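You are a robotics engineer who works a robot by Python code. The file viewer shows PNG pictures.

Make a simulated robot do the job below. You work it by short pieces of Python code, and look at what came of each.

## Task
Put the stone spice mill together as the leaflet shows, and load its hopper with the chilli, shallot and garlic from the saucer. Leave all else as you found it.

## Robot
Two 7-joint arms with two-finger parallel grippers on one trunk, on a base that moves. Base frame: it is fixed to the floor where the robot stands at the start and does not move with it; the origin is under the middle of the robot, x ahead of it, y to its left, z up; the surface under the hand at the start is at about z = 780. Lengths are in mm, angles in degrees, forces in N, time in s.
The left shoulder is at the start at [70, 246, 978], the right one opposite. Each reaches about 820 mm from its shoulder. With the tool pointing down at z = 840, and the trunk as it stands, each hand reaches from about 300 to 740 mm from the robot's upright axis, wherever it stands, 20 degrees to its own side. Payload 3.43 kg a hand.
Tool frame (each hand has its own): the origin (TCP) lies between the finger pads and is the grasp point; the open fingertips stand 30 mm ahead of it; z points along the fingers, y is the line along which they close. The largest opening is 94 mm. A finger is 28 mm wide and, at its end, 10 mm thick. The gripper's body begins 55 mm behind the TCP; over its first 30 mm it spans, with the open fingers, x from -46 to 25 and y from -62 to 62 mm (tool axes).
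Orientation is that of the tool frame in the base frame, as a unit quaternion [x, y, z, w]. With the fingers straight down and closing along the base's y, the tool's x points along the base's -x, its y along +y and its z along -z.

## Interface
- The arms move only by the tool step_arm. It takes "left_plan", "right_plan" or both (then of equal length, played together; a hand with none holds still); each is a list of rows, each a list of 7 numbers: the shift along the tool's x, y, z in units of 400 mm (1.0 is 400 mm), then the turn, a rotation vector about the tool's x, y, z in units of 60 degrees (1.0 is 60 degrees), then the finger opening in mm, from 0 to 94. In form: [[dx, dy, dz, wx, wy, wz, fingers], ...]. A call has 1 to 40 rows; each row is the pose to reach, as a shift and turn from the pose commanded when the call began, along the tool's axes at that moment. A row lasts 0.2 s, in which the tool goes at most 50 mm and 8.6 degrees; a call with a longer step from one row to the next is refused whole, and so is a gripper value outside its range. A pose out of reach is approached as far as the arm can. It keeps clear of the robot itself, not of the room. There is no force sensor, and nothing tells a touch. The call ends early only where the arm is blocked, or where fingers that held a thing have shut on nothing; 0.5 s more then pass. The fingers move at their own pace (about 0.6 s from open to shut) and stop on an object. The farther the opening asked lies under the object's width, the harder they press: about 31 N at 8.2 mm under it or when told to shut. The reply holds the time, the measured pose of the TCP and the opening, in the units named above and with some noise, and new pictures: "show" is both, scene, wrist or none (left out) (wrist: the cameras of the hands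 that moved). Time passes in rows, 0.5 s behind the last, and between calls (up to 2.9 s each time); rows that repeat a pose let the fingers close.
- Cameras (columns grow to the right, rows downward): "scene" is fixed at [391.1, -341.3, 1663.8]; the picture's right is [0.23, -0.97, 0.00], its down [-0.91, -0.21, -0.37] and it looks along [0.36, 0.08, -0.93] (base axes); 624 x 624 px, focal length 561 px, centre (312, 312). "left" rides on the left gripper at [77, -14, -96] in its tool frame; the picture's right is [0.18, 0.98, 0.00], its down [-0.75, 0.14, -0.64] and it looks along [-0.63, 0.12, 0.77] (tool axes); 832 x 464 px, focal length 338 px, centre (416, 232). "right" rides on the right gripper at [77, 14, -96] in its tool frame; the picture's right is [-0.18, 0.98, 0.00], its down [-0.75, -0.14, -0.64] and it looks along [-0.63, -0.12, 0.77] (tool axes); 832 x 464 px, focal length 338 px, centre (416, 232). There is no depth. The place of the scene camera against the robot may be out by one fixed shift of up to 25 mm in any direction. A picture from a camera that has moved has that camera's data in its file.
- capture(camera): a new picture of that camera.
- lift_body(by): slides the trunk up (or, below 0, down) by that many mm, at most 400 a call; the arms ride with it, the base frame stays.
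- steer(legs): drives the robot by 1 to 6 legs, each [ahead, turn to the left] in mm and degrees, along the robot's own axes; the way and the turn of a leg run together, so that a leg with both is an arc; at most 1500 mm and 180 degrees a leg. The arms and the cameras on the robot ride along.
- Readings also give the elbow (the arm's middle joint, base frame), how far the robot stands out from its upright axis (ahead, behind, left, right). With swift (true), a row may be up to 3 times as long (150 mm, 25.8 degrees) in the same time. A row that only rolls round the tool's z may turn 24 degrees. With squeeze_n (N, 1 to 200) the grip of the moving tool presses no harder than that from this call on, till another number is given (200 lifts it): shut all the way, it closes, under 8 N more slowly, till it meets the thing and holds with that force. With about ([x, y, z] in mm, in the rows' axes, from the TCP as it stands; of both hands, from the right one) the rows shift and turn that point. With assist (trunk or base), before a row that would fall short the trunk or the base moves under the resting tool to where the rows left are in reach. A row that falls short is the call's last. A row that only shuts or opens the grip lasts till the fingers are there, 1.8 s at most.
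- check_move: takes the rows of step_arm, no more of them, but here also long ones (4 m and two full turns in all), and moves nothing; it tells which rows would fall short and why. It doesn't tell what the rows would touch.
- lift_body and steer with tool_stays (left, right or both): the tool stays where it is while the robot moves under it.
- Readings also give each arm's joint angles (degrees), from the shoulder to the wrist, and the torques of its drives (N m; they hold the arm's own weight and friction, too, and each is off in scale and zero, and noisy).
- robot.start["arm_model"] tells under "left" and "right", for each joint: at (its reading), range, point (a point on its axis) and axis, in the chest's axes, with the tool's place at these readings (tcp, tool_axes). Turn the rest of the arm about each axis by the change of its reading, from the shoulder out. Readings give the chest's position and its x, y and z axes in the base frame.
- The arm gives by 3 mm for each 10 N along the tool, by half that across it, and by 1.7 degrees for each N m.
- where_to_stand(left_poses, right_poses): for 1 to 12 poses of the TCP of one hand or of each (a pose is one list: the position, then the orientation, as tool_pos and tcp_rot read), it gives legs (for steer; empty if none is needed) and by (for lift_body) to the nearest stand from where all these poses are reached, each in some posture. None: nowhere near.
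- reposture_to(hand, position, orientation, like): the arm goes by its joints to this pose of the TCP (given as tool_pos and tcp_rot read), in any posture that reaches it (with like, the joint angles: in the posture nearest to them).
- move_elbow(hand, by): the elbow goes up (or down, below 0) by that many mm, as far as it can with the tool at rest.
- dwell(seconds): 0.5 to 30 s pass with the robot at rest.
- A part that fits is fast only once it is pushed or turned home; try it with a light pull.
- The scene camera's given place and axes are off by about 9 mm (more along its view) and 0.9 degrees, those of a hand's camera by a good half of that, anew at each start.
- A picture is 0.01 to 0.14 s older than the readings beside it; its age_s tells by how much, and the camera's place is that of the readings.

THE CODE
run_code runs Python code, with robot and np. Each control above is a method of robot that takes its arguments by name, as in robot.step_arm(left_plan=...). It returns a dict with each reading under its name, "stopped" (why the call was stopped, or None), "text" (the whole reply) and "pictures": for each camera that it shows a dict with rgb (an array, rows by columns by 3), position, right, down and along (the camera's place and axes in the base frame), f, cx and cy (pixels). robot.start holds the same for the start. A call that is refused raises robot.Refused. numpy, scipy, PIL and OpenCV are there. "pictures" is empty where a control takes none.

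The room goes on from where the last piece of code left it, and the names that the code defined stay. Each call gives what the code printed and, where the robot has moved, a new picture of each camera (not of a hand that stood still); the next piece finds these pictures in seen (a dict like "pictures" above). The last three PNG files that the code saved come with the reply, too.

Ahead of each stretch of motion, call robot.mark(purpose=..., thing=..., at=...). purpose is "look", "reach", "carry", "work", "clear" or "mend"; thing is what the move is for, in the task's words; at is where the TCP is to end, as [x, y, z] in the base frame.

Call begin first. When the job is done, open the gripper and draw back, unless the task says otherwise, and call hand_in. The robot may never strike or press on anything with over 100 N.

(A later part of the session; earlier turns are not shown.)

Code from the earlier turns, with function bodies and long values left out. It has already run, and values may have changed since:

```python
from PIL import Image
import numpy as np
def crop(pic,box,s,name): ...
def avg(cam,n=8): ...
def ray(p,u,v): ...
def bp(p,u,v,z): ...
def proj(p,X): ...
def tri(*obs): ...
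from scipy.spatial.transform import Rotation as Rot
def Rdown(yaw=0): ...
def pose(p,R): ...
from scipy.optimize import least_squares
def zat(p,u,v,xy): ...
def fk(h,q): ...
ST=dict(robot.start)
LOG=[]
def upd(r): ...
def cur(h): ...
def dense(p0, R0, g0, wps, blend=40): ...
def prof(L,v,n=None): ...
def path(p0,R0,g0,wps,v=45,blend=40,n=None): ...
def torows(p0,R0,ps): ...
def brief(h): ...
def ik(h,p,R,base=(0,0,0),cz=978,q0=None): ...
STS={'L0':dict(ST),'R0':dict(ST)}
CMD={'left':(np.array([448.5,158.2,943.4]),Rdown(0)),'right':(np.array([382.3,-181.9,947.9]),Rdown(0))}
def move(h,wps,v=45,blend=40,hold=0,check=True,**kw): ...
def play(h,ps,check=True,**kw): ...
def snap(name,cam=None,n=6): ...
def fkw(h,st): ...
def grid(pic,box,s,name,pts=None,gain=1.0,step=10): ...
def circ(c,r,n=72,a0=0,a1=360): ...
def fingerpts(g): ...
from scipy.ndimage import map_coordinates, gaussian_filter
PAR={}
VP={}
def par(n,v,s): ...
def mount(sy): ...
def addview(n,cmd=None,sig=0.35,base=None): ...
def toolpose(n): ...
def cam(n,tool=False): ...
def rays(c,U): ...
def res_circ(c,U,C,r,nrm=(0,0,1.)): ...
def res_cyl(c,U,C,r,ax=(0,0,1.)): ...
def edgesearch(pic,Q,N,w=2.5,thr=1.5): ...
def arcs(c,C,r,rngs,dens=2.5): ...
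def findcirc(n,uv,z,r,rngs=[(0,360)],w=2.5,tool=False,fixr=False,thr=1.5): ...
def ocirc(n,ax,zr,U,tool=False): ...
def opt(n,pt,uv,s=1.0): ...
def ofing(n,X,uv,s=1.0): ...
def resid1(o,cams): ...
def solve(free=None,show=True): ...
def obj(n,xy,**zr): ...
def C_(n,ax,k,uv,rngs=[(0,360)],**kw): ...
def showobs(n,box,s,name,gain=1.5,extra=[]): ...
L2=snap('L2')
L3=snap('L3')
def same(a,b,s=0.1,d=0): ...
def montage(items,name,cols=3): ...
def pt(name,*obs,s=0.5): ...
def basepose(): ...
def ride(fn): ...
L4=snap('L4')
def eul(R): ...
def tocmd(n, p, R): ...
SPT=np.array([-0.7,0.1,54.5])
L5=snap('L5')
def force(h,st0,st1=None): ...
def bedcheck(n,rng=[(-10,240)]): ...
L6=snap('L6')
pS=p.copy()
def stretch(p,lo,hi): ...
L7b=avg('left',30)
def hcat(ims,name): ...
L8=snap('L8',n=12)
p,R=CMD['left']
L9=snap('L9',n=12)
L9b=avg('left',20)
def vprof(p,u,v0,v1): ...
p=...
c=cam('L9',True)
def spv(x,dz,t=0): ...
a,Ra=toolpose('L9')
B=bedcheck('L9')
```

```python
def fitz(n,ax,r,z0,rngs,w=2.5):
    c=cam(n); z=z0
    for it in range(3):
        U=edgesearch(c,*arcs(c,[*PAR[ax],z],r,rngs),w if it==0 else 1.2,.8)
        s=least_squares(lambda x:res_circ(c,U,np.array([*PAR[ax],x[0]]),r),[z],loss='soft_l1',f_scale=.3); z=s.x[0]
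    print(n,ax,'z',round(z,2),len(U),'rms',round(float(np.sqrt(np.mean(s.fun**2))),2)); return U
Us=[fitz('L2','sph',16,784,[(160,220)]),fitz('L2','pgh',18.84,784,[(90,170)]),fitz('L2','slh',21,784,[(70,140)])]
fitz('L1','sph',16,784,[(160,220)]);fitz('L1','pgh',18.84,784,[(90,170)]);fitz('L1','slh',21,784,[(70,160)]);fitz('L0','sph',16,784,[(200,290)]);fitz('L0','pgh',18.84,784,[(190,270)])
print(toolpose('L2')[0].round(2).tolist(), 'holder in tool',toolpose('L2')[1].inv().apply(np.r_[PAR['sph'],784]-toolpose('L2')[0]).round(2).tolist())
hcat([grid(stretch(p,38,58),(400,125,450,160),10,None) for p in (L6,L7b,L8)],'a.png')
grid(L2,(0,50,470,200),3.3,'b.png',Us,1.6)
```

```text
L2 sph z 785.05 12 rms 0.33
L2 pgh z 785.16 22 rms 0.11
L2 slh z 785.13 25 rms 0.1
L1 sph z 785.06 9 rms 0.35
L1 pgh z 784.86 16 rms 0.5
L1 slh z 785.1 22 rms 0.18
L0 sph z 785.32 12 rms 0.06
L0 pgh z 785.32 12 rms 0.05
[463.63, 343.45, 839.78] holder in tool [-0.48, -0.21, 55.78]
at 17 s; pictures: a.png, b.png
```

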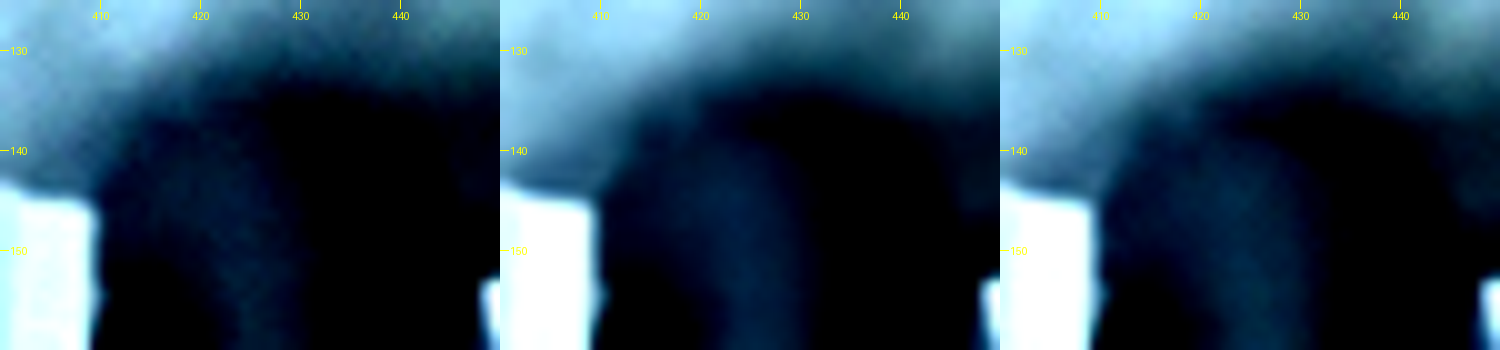

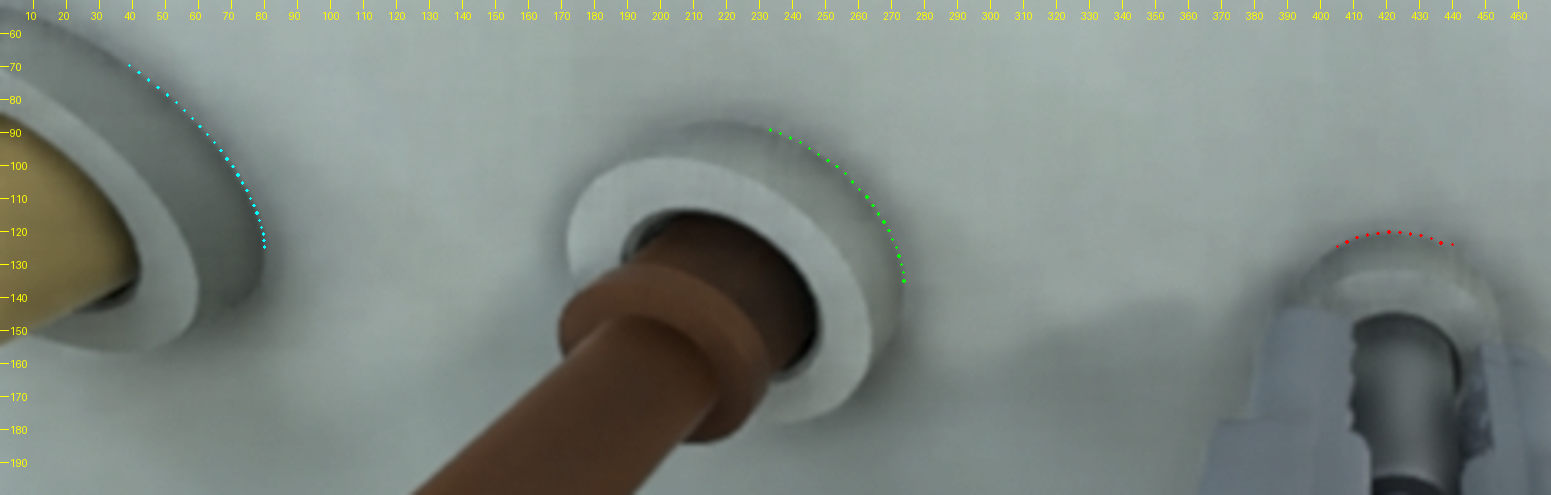

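```python
p,R=CMD['left']; dxy=R.apply([0.5,0.2,0])
robot.mark(purpose='work',thing='spindle',at=(p+[0,0,-17]).round(1).tolist())
r=play('left',[(p+dxy+[0,0,d],R,0) for d in (7,13,14,10,5,2,-1,-4,-7,-10)])
L10=snap('L10',n=20); addview('L10',None,base='b1'); print('force',force('left',STS['L6']))
a,Ra=toolpose('L10'); B=bedcheck('L10'); print('bed in tool',Ra.inv().apply(B-a),eul(Ra))
print(vprof(L10,423,120,160),[x for x in vprof(L10,424,190,280) if abs(x[1])>3.5])
hcat([grid(stretch(p,35,85),(390,125,460,285),6,None) for p in (L9b,L10)],'a.png')
```

```text
left t 19.9 [ 633.3 -688.   897.2] tilt/yaw [  0.2  -0.  -60.3] gap 15.0 q [142.9, 12.0, 24.3, 82.6, -3.0, -80.2, 46.5] tq [24.37, -1.11, 2.26, -6.92, -0.34, 0.15, -0.13] base [195.3, -286.8, -60.2] chest z 976.5
rows 10 err [ 0.4 -0.1 -1.1]
L10 cam [ 581.1 -626.6  992.7] in tool [ 79.1 -14.6 -95.6]
L10 fk [ 631.9 -687.6  896.8] read [ 1.4 -0.4  0.4] cam [-0.1  1.2 -0. ] cmd None rot [0.06, 0.12, 0.07] [-0.04, 0.08, 0.08]
force (array([0.2, 0.4, 0.1]), [-0.06, -0.01, 0.04])
L10 circ [634.18, -686.46, 69.45] z 847.1273358865355 n 85 / 85 rms 0.17
bed in tool [-1.1  0.1 51.1] [0.18, -0.11, -60.12]
[(134.2, -1.2), (148.9, 3.0)] [(209.7, 13.5), (212.6, -35.0), (219.3, 20.7), (223.1, -6.8), (232.7, -5.4), (235.0, 5.7), (240.1, -6.9), (243.2, 4.0), (247.9, -7.3), (252.9, 5.1), (256.0, -3.7), (262.2, -18.8)]
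at 20 s; pictures: scene, left, a.png
```

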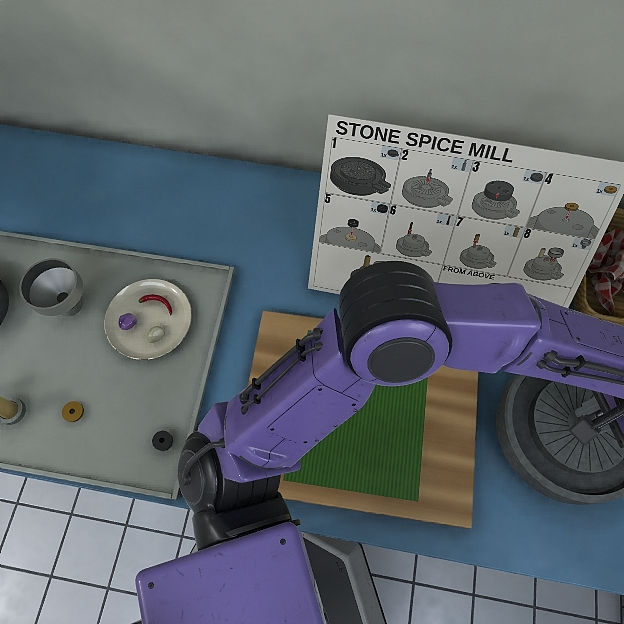

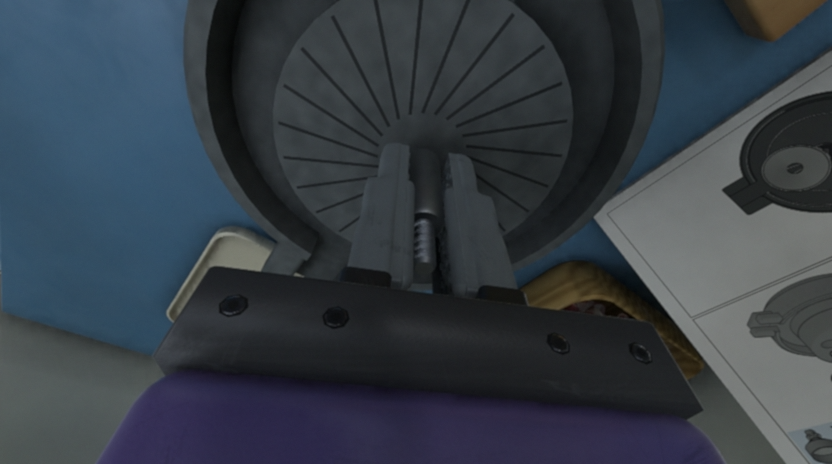

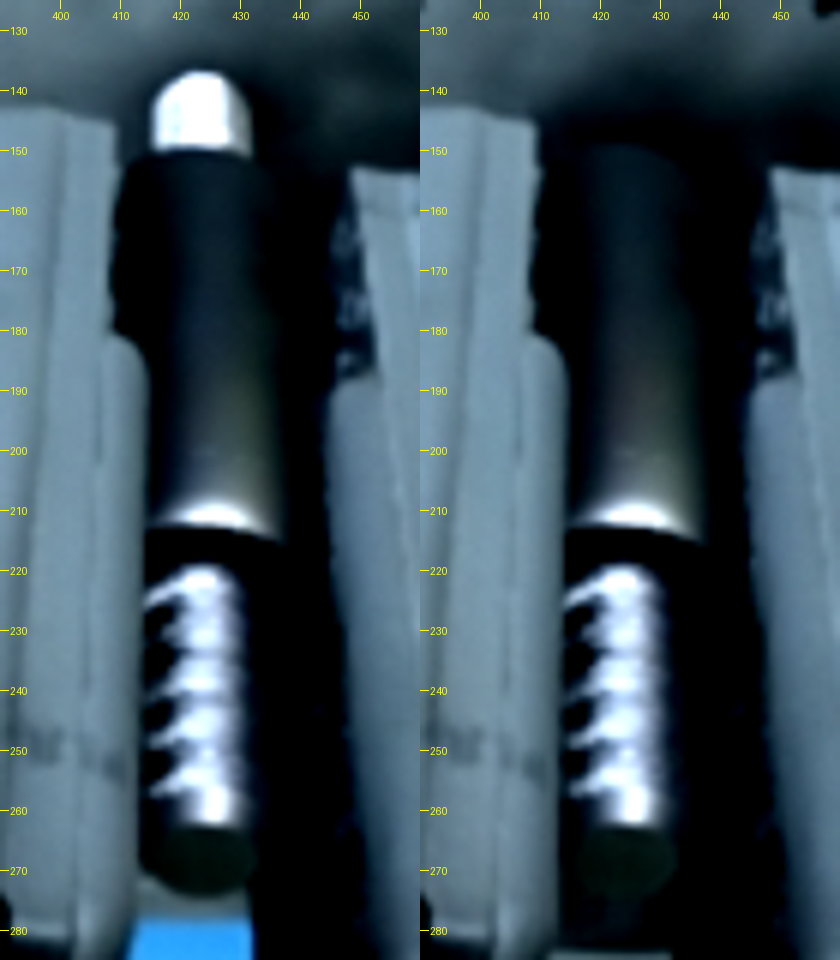

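```python
p,R=CMD['left']; tip=np.array([-1.1,0.1,43.3]); T=p+R.apply(tip); R1=R*Rot.from_euler('y',0.6,degrees=True)
ps=[]
for d in (2.5,5,7.5,10,13,16):
    k=max(0,d-6)/11; Rk=Rot.from_euler('y',0.5*k,degrees=True)*R1; ps.append((T+[.5*k,.8*k,-d]-Rk.apply(tip),Rk,0))
r=play('left',ps)
L11=snap('L11',n=20); addview('L11',None,base='b1'); print('force',force('left',STS['L10']))
a,Ra=toolpose('L11'); B=bedcheck('L11'); print('bed in tool',Ra.inv().apply(B-a),eul(Ra))
print(vprof(L11,423,120,160),[x for x in vprof(L11,424,190,280) if abs(x[1])>3.5])
hcat([grid(stretch(p,35,85),(390,125,460,285),6,None) for p in (L10,L11)],'a.png')
```

```text
left t 21.5 [ 631.5 -686.3  891.2] tilt/yaw [ -0.3   0.2 -60.5] gap 15.4 q [141.9, 12.2, 24.2, 82.5, -3.1, -79.5, 45.8] tq [10.73, -2.12, -0.16, -0.58, -0.24, -0.01, -0.03] base [195.4, -286.8, -60.2] chest z 977.8
rows 6 err [-2.4  1.3  8.9]
L11 cam [ 582.5 -626.5  988.2] in tool [ 76.6 -13.7 -96.6]
L11 fk [ 630.7 -686.5  891.2] read [ 0.8  0.2 -0. ] cam [ 1.2 -0.1  0.6] cmd None rot [-0.02, 0.09, -0.02] [-0.13, -0.1, 0.2]
force (array([ 0.6,  3.3, 23.5]), [-0.73, -0.06, -0.03])
L11 circ [633.58, -686.15, 69.82] z 847.1273358865355 n 87 / 87 rms 0.2
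bed in tool [-1.7  0.3 44.7] [-0.21, 0.17, -60.27]
[(120.8, 4.0), (130.3, -1.3), (131.8, -1.3), (136.0, -1.4), (139.4, -1.3), (154.1, 3.5)] [(217.9, 11.7), (221.2, -30.6), (227.7, 17.5), (232.6, -6.6), (236.5, 6.8), (239.8, -5.5), (250.0, -3.6), (257.9, -5.0), (260.9, 7.9), (264.0, -9.4), (266.9, 8.5), (273.5, -21.8)]
at 21 s; pictures: scene, left, a.png
```

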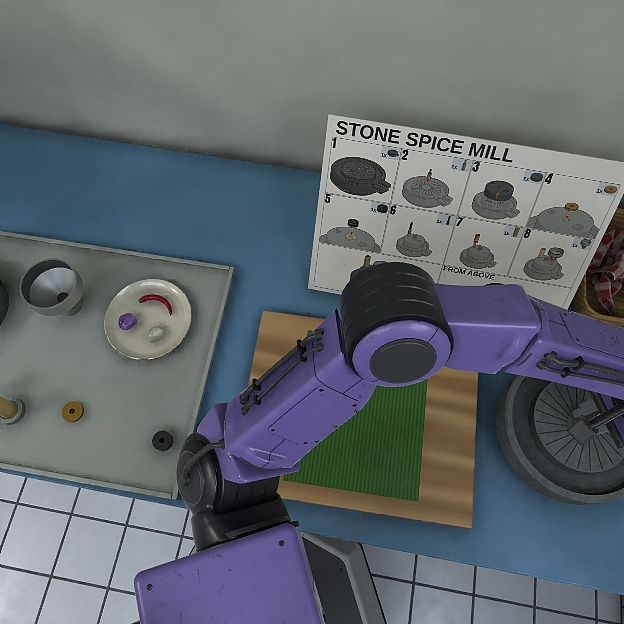

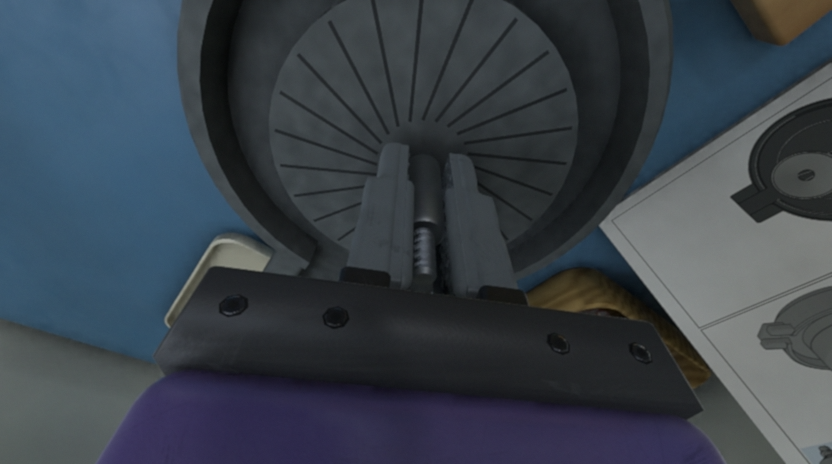

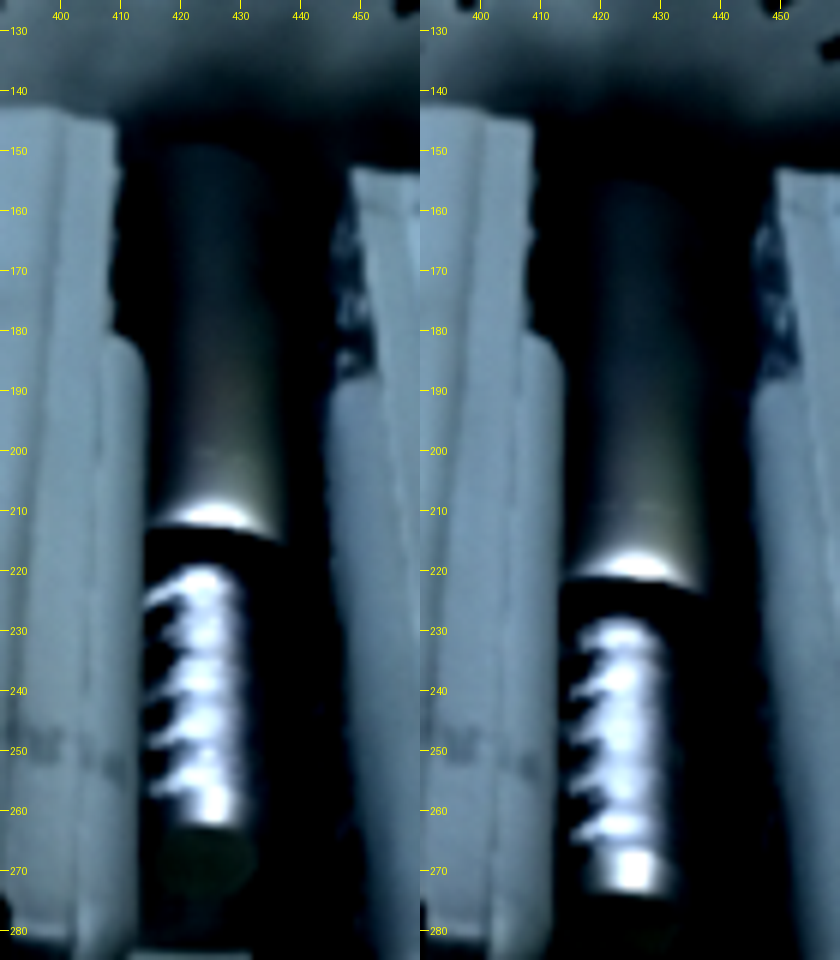

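```python
montage([('S0',429,182,22,1.3),('S0',497,198,22,1.3),('S0',569,212,22,1.3),('S0',352,231,22,1.3),('S0',412,236,22,1.3),('S0',462,165,12,1.3)],'a.png')
im=Image.fromarray(np.clip(L4['rgbf']*1.8,0,255).astype(np.uint8)).crop((720,270,832,370)).rotate(180).resize((1120,1000),Image.BICUBIC); im.save('b.png')
L11b=avg('left',10); print(vprof(L11b,423,120,160),[x for x in vprof(L11b,424,190,280) if abs(x[1])>3.5])
montage([('L4',428,106,12,1.5),('L5',421,132,12,1.3),('L9',423,144,12,1.3)],'c.png')
```

```text
[(120.8, 4.1), (130.4, -1.3), (135.9, -1.2), (138.8, -1.3), (154.1, 3.5)] [(217.9, 11.6), (221.2, -30.4), (227.7, 17.3), (232.6, -6.6), (236.5, 6.8), (239.7, -5.3), (257.9, -5.0), (260.9, 7.8), (264.1, -9.4), (266.9, 8.6), (273.5, -21.7)]
at 21 s; pictures: a.png, b.png, c.png
```

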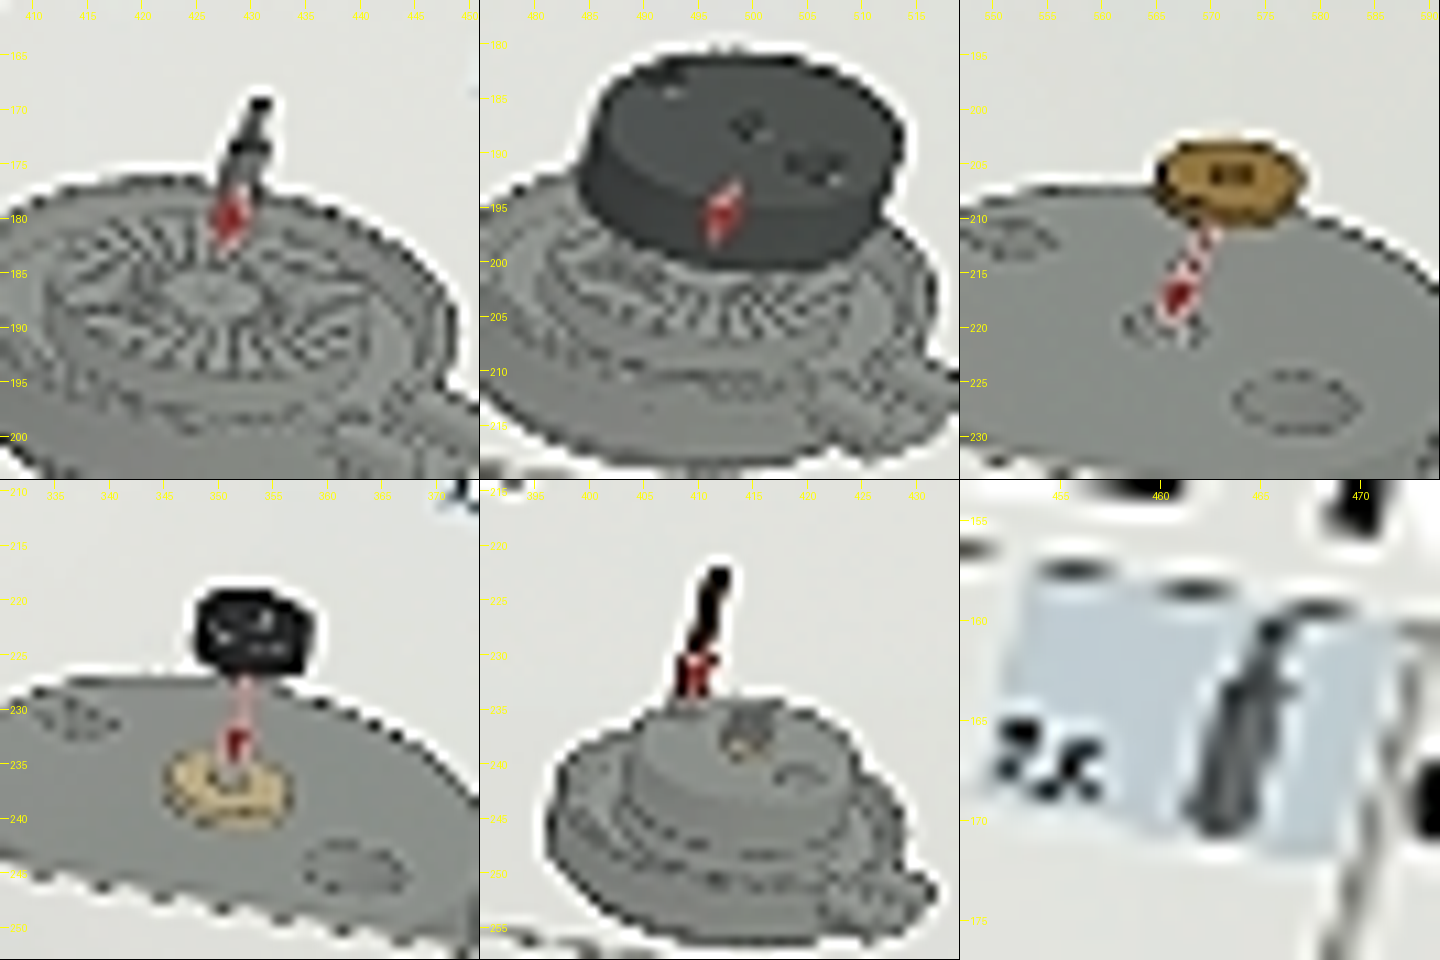

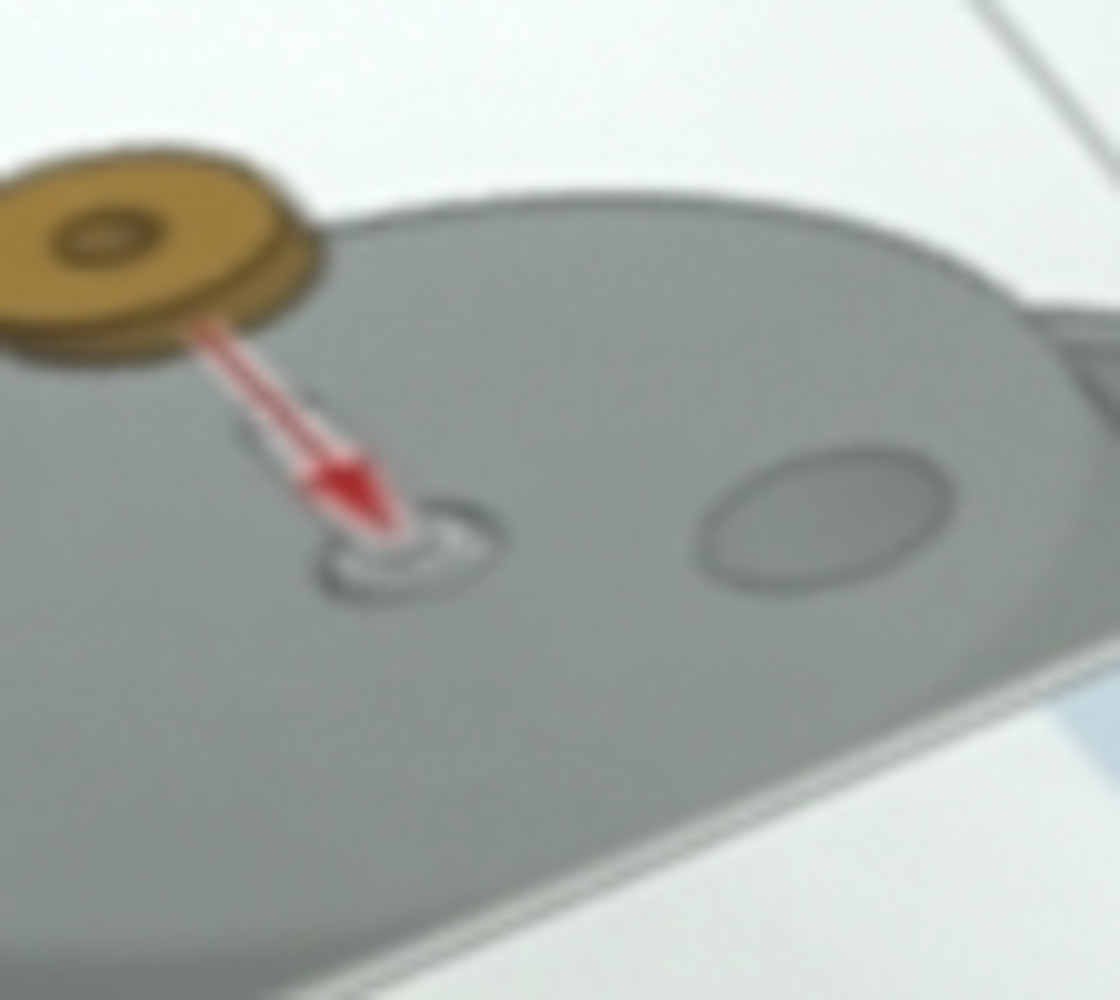

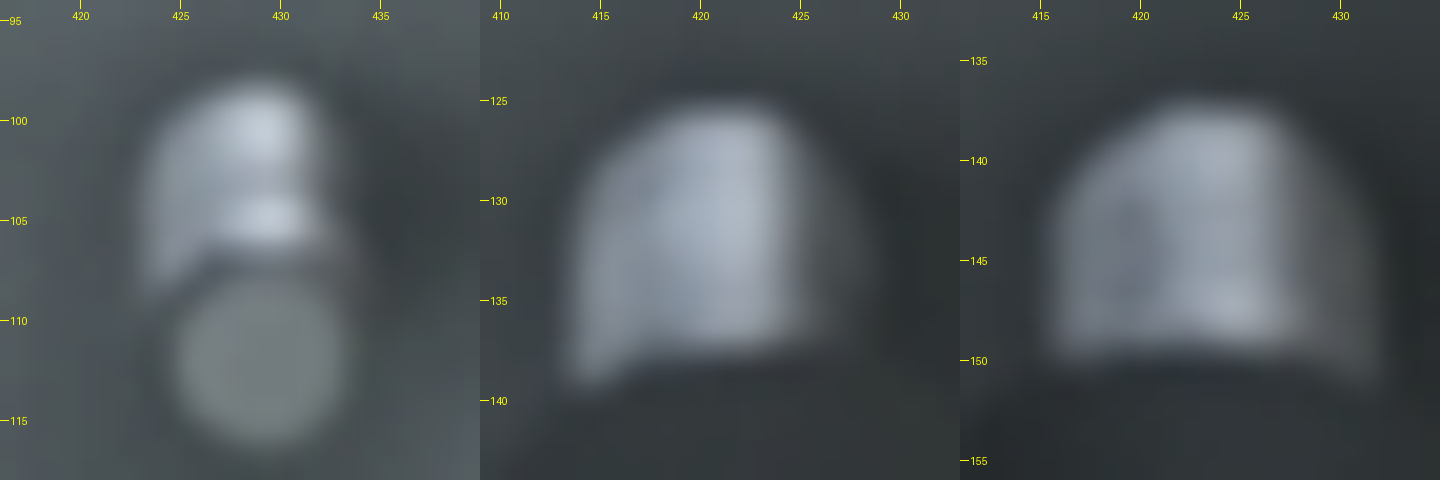

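```python
p,R=CMD['left']; Rv=Rot.from_euler('xyz',[-0.2,0.1,-60.27],degrees=True)*Rdown()
xy0=pS[:2]+Rv.apply([-0.8,0.1,0])[:2]; print(xy0,p)
robot.mark(purpose='mend',thing='spindle',at=[*xy0.round(1).tolist(),931])
ps=[(np.r_[p[:2]-[.5,.8],891],R,0),(np.r_[p[:2]-[.5,.8],891],R,28)]+[(np.r_[xy0,z],Rv,28) for z in (903,921,931)]
r=play('left',ps)
L12=snap('L12',n=12); addview('L12',None,base='b1')
a,Ra=toolpose('L12'); B=bedcheck('L12'); print('bed in tool',Ra.inv().apply(B-a),eul(Ra))
print(vprof(L12,423,110,260))
for g in (0,5.5): print(g,[proj(cam('L12'),B+[0,0,g+h]+Ra.apply([r,0,0]))[1].round(1) for h,r in[(0,7.8),(46,6.5),(67,3),(67,-3)]])
grid(L12,(370,100,480,230),7,'a.png',[proj(cam('L12'),circ(B+[0,0,h],r,24)) for h,r in[(0,7.8),(46,6.5),(67,3)]],1.8)
```

```text
[ 633.5 -689.1] [ 633.9 -687.6  882.3]
left t 23.1 [ 632.9 -688.   931.2] tilt/yaw [ -0.1   0.1 -60.5] gap 28.2 q [144.5, 12.3, 25.6, 79.5, 0.1, -86.5, 48.1] tq [23.81, -0.31, 2.38, -7.25, -0.19, 0.04, -0.07] base [195.3, -286.8, -60.2] chest z 977.5
rows 5 err [-0.6  1.1  0.2]
L12 cam [ 582.4 -628.1 1027.6] in tool [ 77.2 -14.6 -96.3]
L12 fk [ 633.1 -687.5  931.1] read [-0.2 -0.5  0.1] cam [-0.8 -0.6  0.4] cmd None rot [0.06, -0.04, -0.09] [-0.09, -0.12, 0.08]
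L12 circ [635.31, -686.12, 70.12] z 847.1273358865355 n 76 / 77 rms 0.14
bed in tool [-0.1  0.7 84. ] [-0.08, 0.03, -60.27]
[(113.3, -1.8), (158.9, 9.8), (161.5, -22.2), (167.9, 21.1), (175.9, -5.1), (178.3, 7.0), (180.5, -2.0), (184.9, -3.3), (187.1, 4.6), (192.1, -17.0), (196.5, -13.4), (209.9, -2.0), (221.7, 4.6), (224.3, -9.5), (232.0, -4.6), (236.2, 1.3), (247.8, -1.3), (250.7, 7.9), (255.6, 2.1)]
0 [np.float64(113.4), np.float64(156.1), np.float64(188.9), np.float64(200.9)]
5.5 [np.float64(117.4), np.float64(162.3), np.float64(196.8), np.float64(208.9)]
at 23 s; pictures: scene, left, a.png
```

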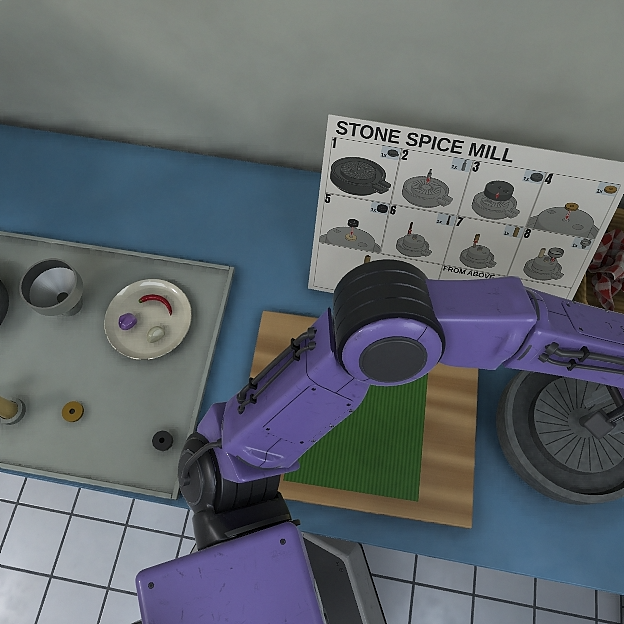

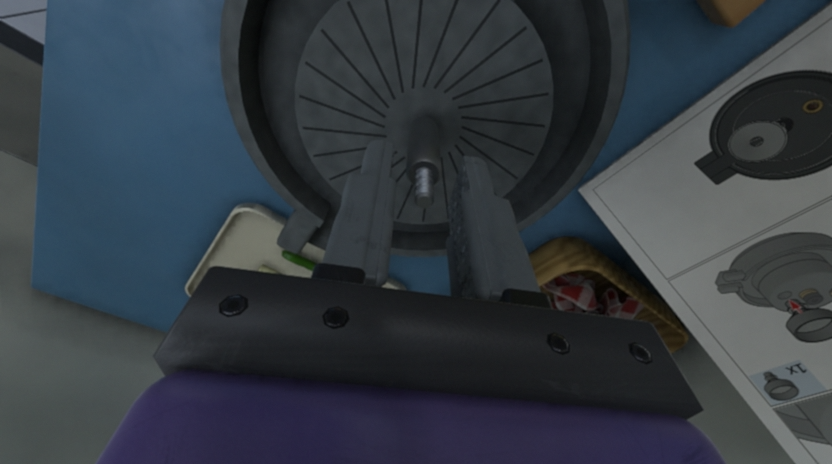

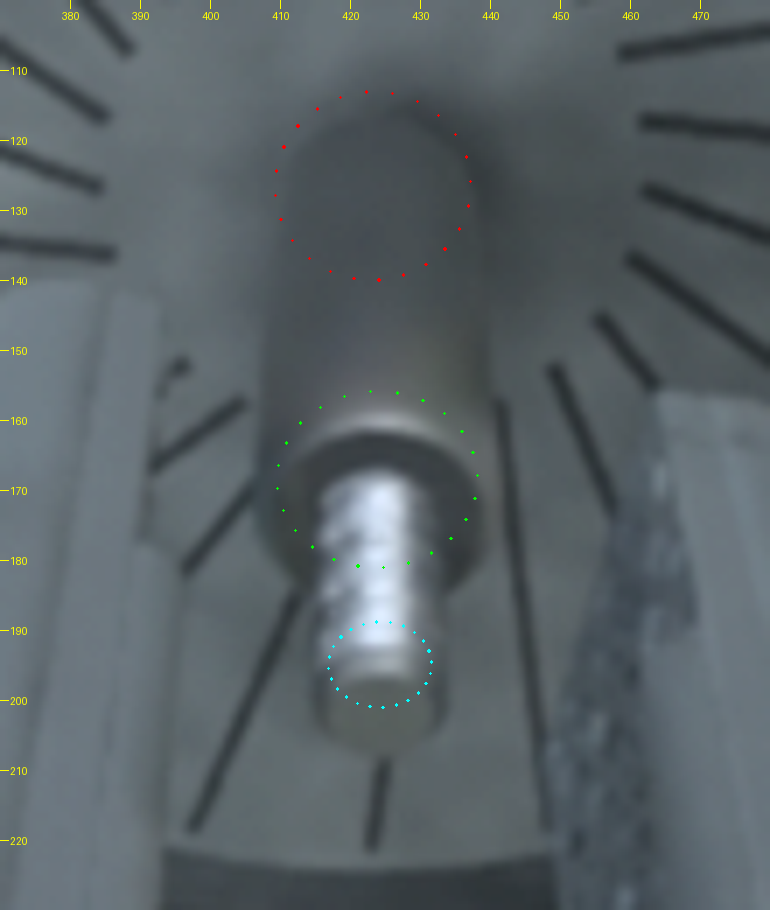

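```python
p,R=CMD['left']; T=p+R.apply([-0.1,0.6,32.6]); tip=np.array([0,0,30.]); PT=T.copy()
def presspose(d):
    k=max(0,d)/24; Rk=Rot.from_euler('y',1.1*k,degrees=True)*Rv; return (PT+[1.0*k,1.6*k,-d]-Rk.apply(tip),Rk,0)
robot.mark(purpose='work',thing='spindle',at=(p+[0,0,-8]).round(1).tolist())
ps=[presspose(0)[:2]+(20,),presspose(0)]+[presspose(d) for d in (5,10,14,18,21,23,23)]
r=play('left',ps)
def spcheck(n,ref):
    p=snap(n,n=12); addview(n,None,base='b1'); print('force',force('left',STS[ref]))
    a,Ra=toolpose(n); B=bedcheck(n); print('bed in tool',Ra.inv().apply(B-a),eul(Ra))
    print(vprof(p,424,110,260))
    for g in (0,5): print(g,[float(proj(cam(n),B+[0,0,g+h]+Ra.apply([r,0,0]))[1].round(1)) for h,r in[(0,7.8),(46,6.5),(67,3),(67,-3)]])
    grid(p,(370,100,480,230),6,'a.png',[proj(cam(n),circ(B+[0,0,h],r,24)) for h,r in[(0,7.8),(46,6.5),(67,3)]],1.8)
spcheck('L13','L12')
```

```text
STOPPED stopped in row 9 (left hand): the arm was blocked; the commanded pose is now the measured one
left t 26.0 [ 632.6 -687.9  932.2] tilt/yaw [ -0.3  -0.6 -60.4] gap 6.5 q [144.6, 12.2, 25.2, 79.5, 0.2, -85.7, 47.4] tq [22.96, -0.54, 1.16, -7.29, -0.75, 0.44, -0.04] base [195.3, -286.7, -60.2] chest z 976.1
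rows 9 err [-2.9 -0.5 26.8]
L13 cam [ 582.7 -626.3 1027.5] in tool [ 77.2 -13.5 -96. ]
L13 fk [ 632.9 -687.3  930.4] read [-0.3 -0.6  1.8] cam [ 0.1 -0.2  1.9] cmd None rot [-0.08, -0.12, 0.02] [-0.03, -0.03, 0.08]
force (array([-2.5,  2.5,  3.5]), [0.16, 0.19, -0.04])
L13 circ [634.43, -685.59, 69.81] z 847.1273358865355 n 80 / 80 rms 0.14
bed in tool [ 0.9  0.7 84.6] [-0.36, -0.51, -60.23]
[(110.9, -1.5), (113.4, -2.0), (156.9, 10.3), (159.7, -23.8), (166.2, 21.5), (171.0, -3.1), (173.0, 5.9), (175.3, -5.2), (177.8, 4.7), (179.4, -2.5), (181.2, 4.7), (184.5, -7.4), (252.9, -1.5), (257.2, 1.5)]
0 [111.1, 154.1, 187.1, 199.1]
5 [114.7, 159.7, 194.2, 206.4]
at 26 s; pictures: scene, left, a.png
```

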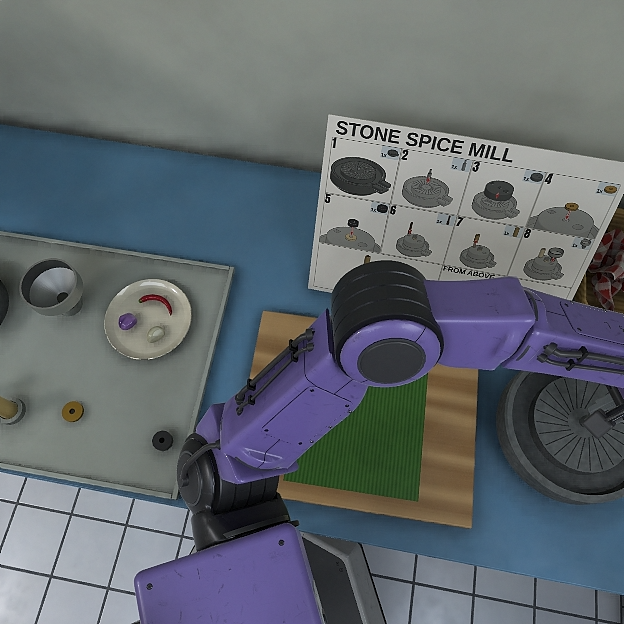

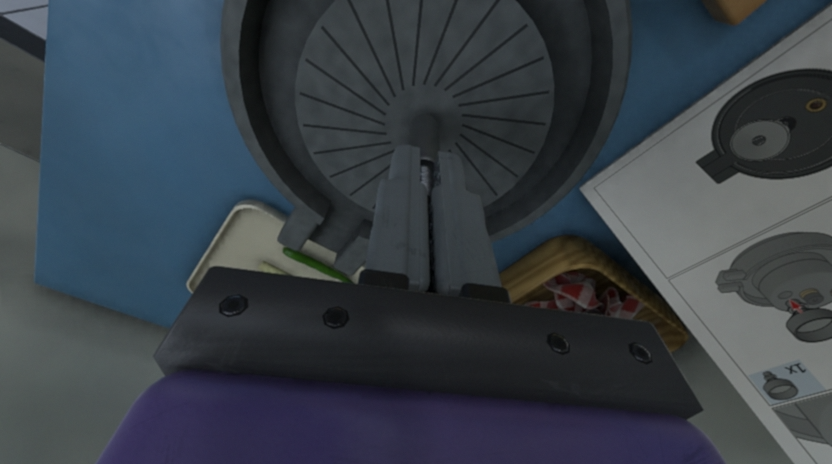

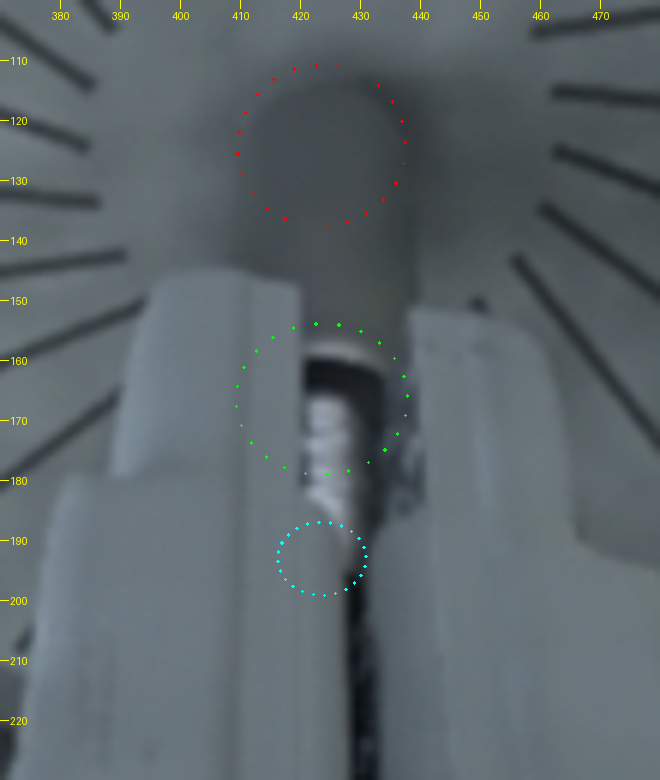

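```python
print(ST["left joints allow a turn about the tool's z of"])
CMD['left']=(VP['L13'][0].copy(),VP['L13'][1])
a,Ra=toolpose('L13'); B=bedcheck('L13'); p,R=CMD['left']; AX=p+(B-a); print(AX,p)
def twistpose(ang,z,g=0):
    Rk=Rdown(-60.27-ang); return (np.r_[AX[:2],z]-Rk.apply([0.3,0,0]),Rk,g)
z0=p[2]
robot.mark(purpose='work',thing='spindle',at=[float(AX[0]),float(AX[1]),926])
ps=[twistpose(0,z0-3),twistpose(5,z0-5.5)]+[twistpose(a_,z0-6-a_/100) for a_ in (18,36,54,72,90,108,120)]
r=play('left',ps)
def spcheck(n,ref):
    p=snap(n,n=12); addview(n,None,base='b1'); print('force',force('left',STS[ref]))
    a,Ra=toolpose(n); y=eul(Ra)[2]; B=bedcheck(n,[(y+50,y+300)]); print('bed in tool',Ra.inv().apply(B-a),eul(Ra))
    print(vprof(p,425,110,260))
    for g in (0,5): print(g,[float(proj(cam(n),B+[0,0,g+h]+Ra.apply([r,0,0]))[1].round(1)) for h,r in[(0,7.8),(46,6.5),(67,3),(67,-3)]])
    grid(p,(370,100,480,230),6,'a.png',[proj(cam(n),circ(B+[0,0,h],r,24)) for h,r in[(0,7.8),(46,6.5),(67,3)]],1.8)
spcheck('L14','L12')
```

```text
[290.0, -150.0]
L13 circ [634.43, -685.59, 69.81] z 847.1273358865355 n 80 / 80 rms 0.14
[ 632.8 -687.2  846.4] [ 632.8 -687.4  931. ]
left t 28.4 [ 630.  -686.3  931.2] tilt/yaw [  0.1  -0.5 179.8] gap 6.2 q [129.9, 28.9, 54.0, 79.6, -21.6, -101.7, -50.8] tq [14.79, -0.77, 1.22, -2.86, -1.67, -0.1, -0.14] base [195.3, -286.8, -60.2] chest z 977.1
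rows 9 err [-2.5  0.9  7.4]
L14 cam [ 707.5 -672.  1025.5] in tool [ 76.7 -14.4 -94.9]
L14 fk [ 629.7 -685.9  930.9] read [ 0.3 -0.4  0.3] cam [-0.   0.  -0.7] cmd None rot [0.04, -0.02, -0.01] [0.04, 0.11, 0.06]
force (array([ 4.2,  1.9, 14.9]), [0.57, 1.79, 0.21])
L14 circ [632.03, -684.96, 69.92] z 847.1273358865355 n 70 / 70 rms 0.16
bed in tool [ 1.   0.2 84.1] [0.13, -0.51, 179.96]
[(110.9, -1.4), (115.0, 1.4), (159.4, -13.2), (165.7, 4.3), (170.8, -1.6), (173.0, 1.8), (176.3, 1.4), (178.5, -1.8), (181.2, 2.2), (184.1, 3.8), (187.8, 1.9)]
0 [111.0, 154.4, 187.6, 199.6]
5 [114.7, 160.0, 194.7, 206.9]
at 28 s; pictures: scene, left, a.png
```

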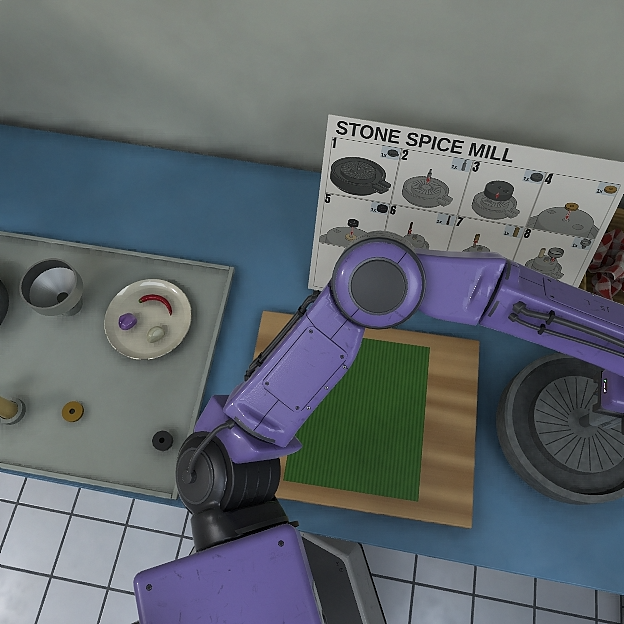

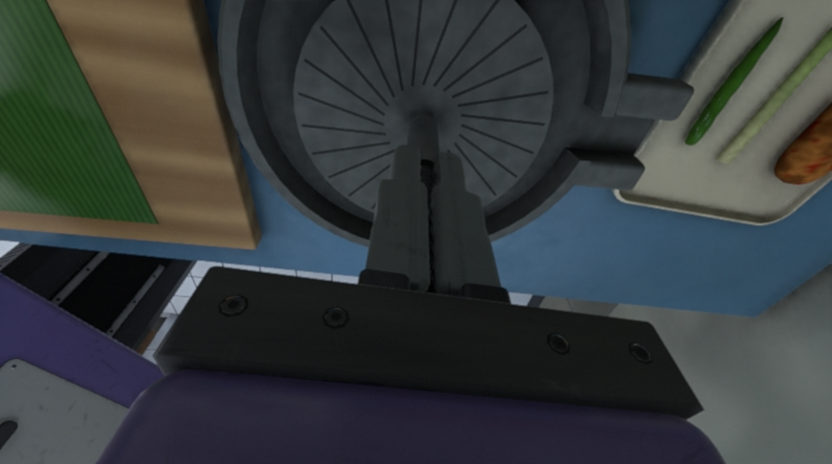

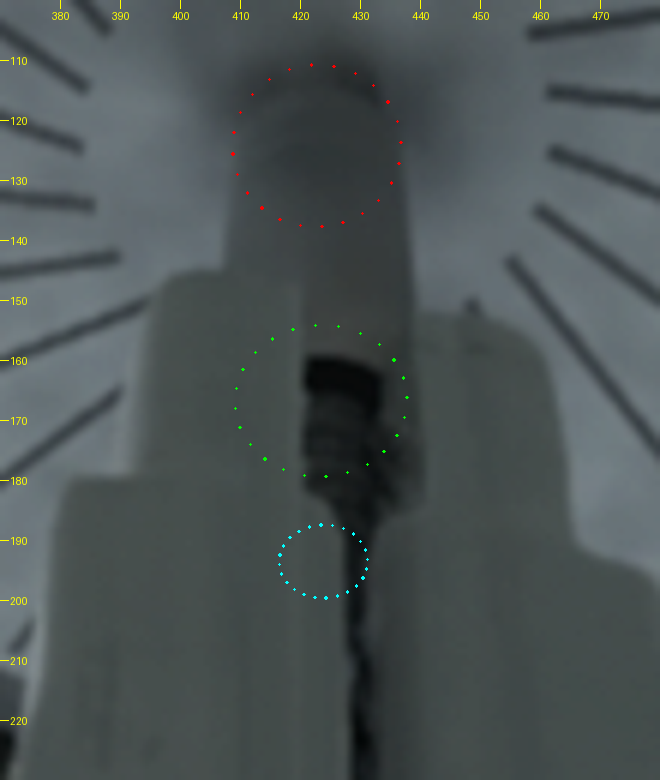

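```python
S14=snap('S14'); findcirc('S14',np.r_[PAR['bed'],PAR['bed_ri'][0]],*PAR['bed_ri'],[(20,205)]); findcirc('S0',np.r_[PAR['bed'],PAR['bed_ri'][0]],*PAR['bed_ri'],[(20,205)])
p,R=CMD['left']
r=play('left',[(p+[-1,0.3,6],R,0),(p+[-1.5,0.5,11],R,0)])
spcheck('L15','L14')
```

```text
S14 circ [634.78, -686.96, 99.97] z 842.2055740334371 n 82 / 82 rms 0.1
S0 circ [634.77, -686.96, 99.98] z 842.2055740334371 n 82 / 82 rms 0.1
left t 29.1 [ 630.  -686.4  931.2] tilt/yaw [  0.   -0.6 179.5] gap 6.2 q [130.3, 28.8, 53.9, 79.8, -21.2, -101.9, -50.7] tq [30.94, -0.38, 5.11, -8.18, -1.79, -0.14, -0.1] base [195.3, -286.8, -60.2] chest z 976.6
rows 2 err [-1.   0.3 -3.6]
L15 cam [ 708.1 -672.7 1026.6] in tool [ 77.  -14.3 -96.2]
L15 fk [ 630.1 -686.7  931.2] read [-0.1  0.3  0. ] cam [-0.1  0.6  0.2] cmd None rot [-0.0, -0.0, -0.09] [0.16, -0.03, 0.04]
force (array([ -2.9,  -2.7, -23.6]), [0.27, -0.19, -0.17])
L15 circ [632.03, -685.37, 70.03] z 847.1273358865355 n 80 / 80 rms 0.13
bed in tool [ 0.9  0.3 84.2] [-0.05, -0.56, 179.78]
[(111.1, -1.3), (114.9, 1.3), (159.4, -13.1), (165.7, 4.3), (170.8, -1.7), (173.0, 1.9), (176.3, 1.3), (178.5, -1.8), (181.2, 2.3), (184.0, 3.9)]
0 [111.2, 154.6, 187.8, 199.8]
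5 [114.9, 160.3, 194.9, 207.1]
at 29 s; pictures: scene, a.png
```

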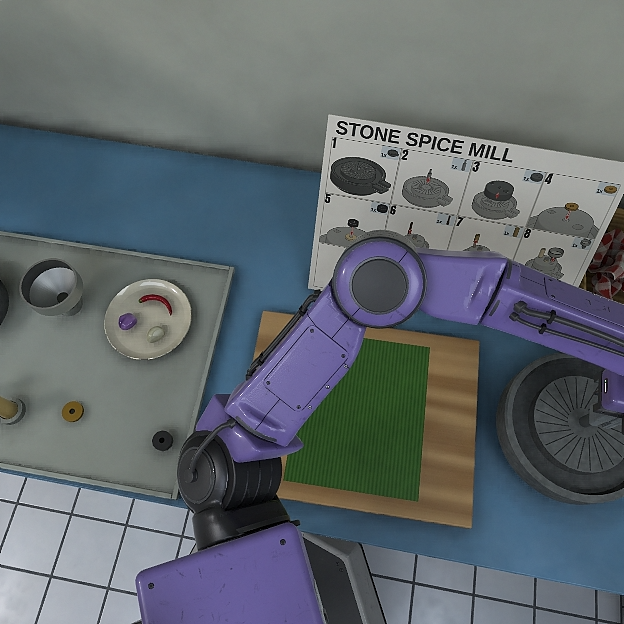

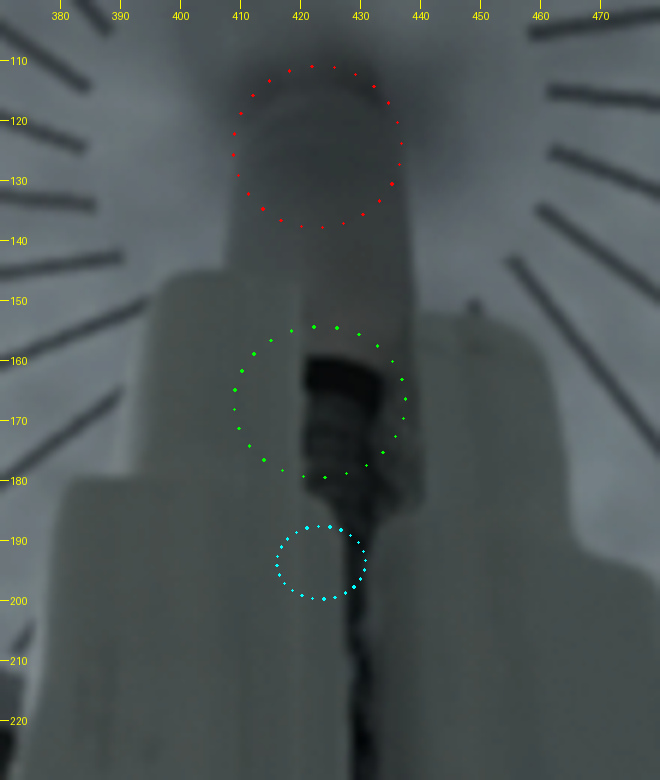

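```python
print(ST["left joints allow a turn about the tool's z of"])
def roll(p,R,ang,g,dz=0,step=22):
    q=prof(abs(ang),step); return [(p+np.array([0,0,dz*x/abs(ang)]),R*Rot.from_euler('z',np.sign(ang)*x,degrees=True),g) for x in q]
p,R=CMD['left']
r=play('left',[(p+[0.5,0,-5],R*Rot.from_euler('z',5,degrees=True),0)]+roll(p+[0.5,0,-5],R*Rot.from_euler('z',5,degrees=True),115,0,-0.6))
spcheck('L16','L15'); print(ST["left joints allow a turn about the tool's z of"])
```

```text
[170.0, -270.0]
left t 31.4 [ 633.  -684.4  929.9] tilt/yaw [ 0.1 -0.1 59.7] gap 6.2 q [111.7, 35.3, 81.9, 79.9, -31.9, -121.0, -154.2] tq [22.67, -2.91, 5.66, -1.28, -0.25, 0.78, -0.13] base [195.3, -286.8, -60.2] chest z 977.7
rows 9 err [1.5 2.3 0.7]
L16 cam [ 606.3 -758.2 1027. ] in tool [ 77.1 -14.  -97.2]
L16 fk [ 632.8 -684.5  930.8] read [ 0.2  0.1 -0.9] cam [0.1 0.  0.3] cmd None rot [-0.04, 0.09, 0.04] [0.07, 0.04, 0.13]
force (array([14.7, -9.8, 10.2]), [1.39, 1.06, 0.12])
L16 circ [634.3, -683.14, 70.03] z 847.1273358865355 n 80 / 80 rms 0.16
bed in tool [ 0.3  0.2 83.7] [0.08, -0.13, 59.92]
[(111.1, -1.9), (156.9, 4.0), (159.6, -12.0), (166.1, 19.7), (170.1, 7.0), (172.1, -1.9), (173.9, 2.2), (176.0, -6.2), (178.2, 5.4), (180.5, 3.5), (183.7, -10.7), (253.2, -1.6), (257.7, 1.6)]
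0 [112.6, 155.6, 188.6, 200.6]
5 [116.2, 161.2, 195.7, 207.9]
[50.0, -360.0]
at 31 s; pictures: scene, left, a.png
```

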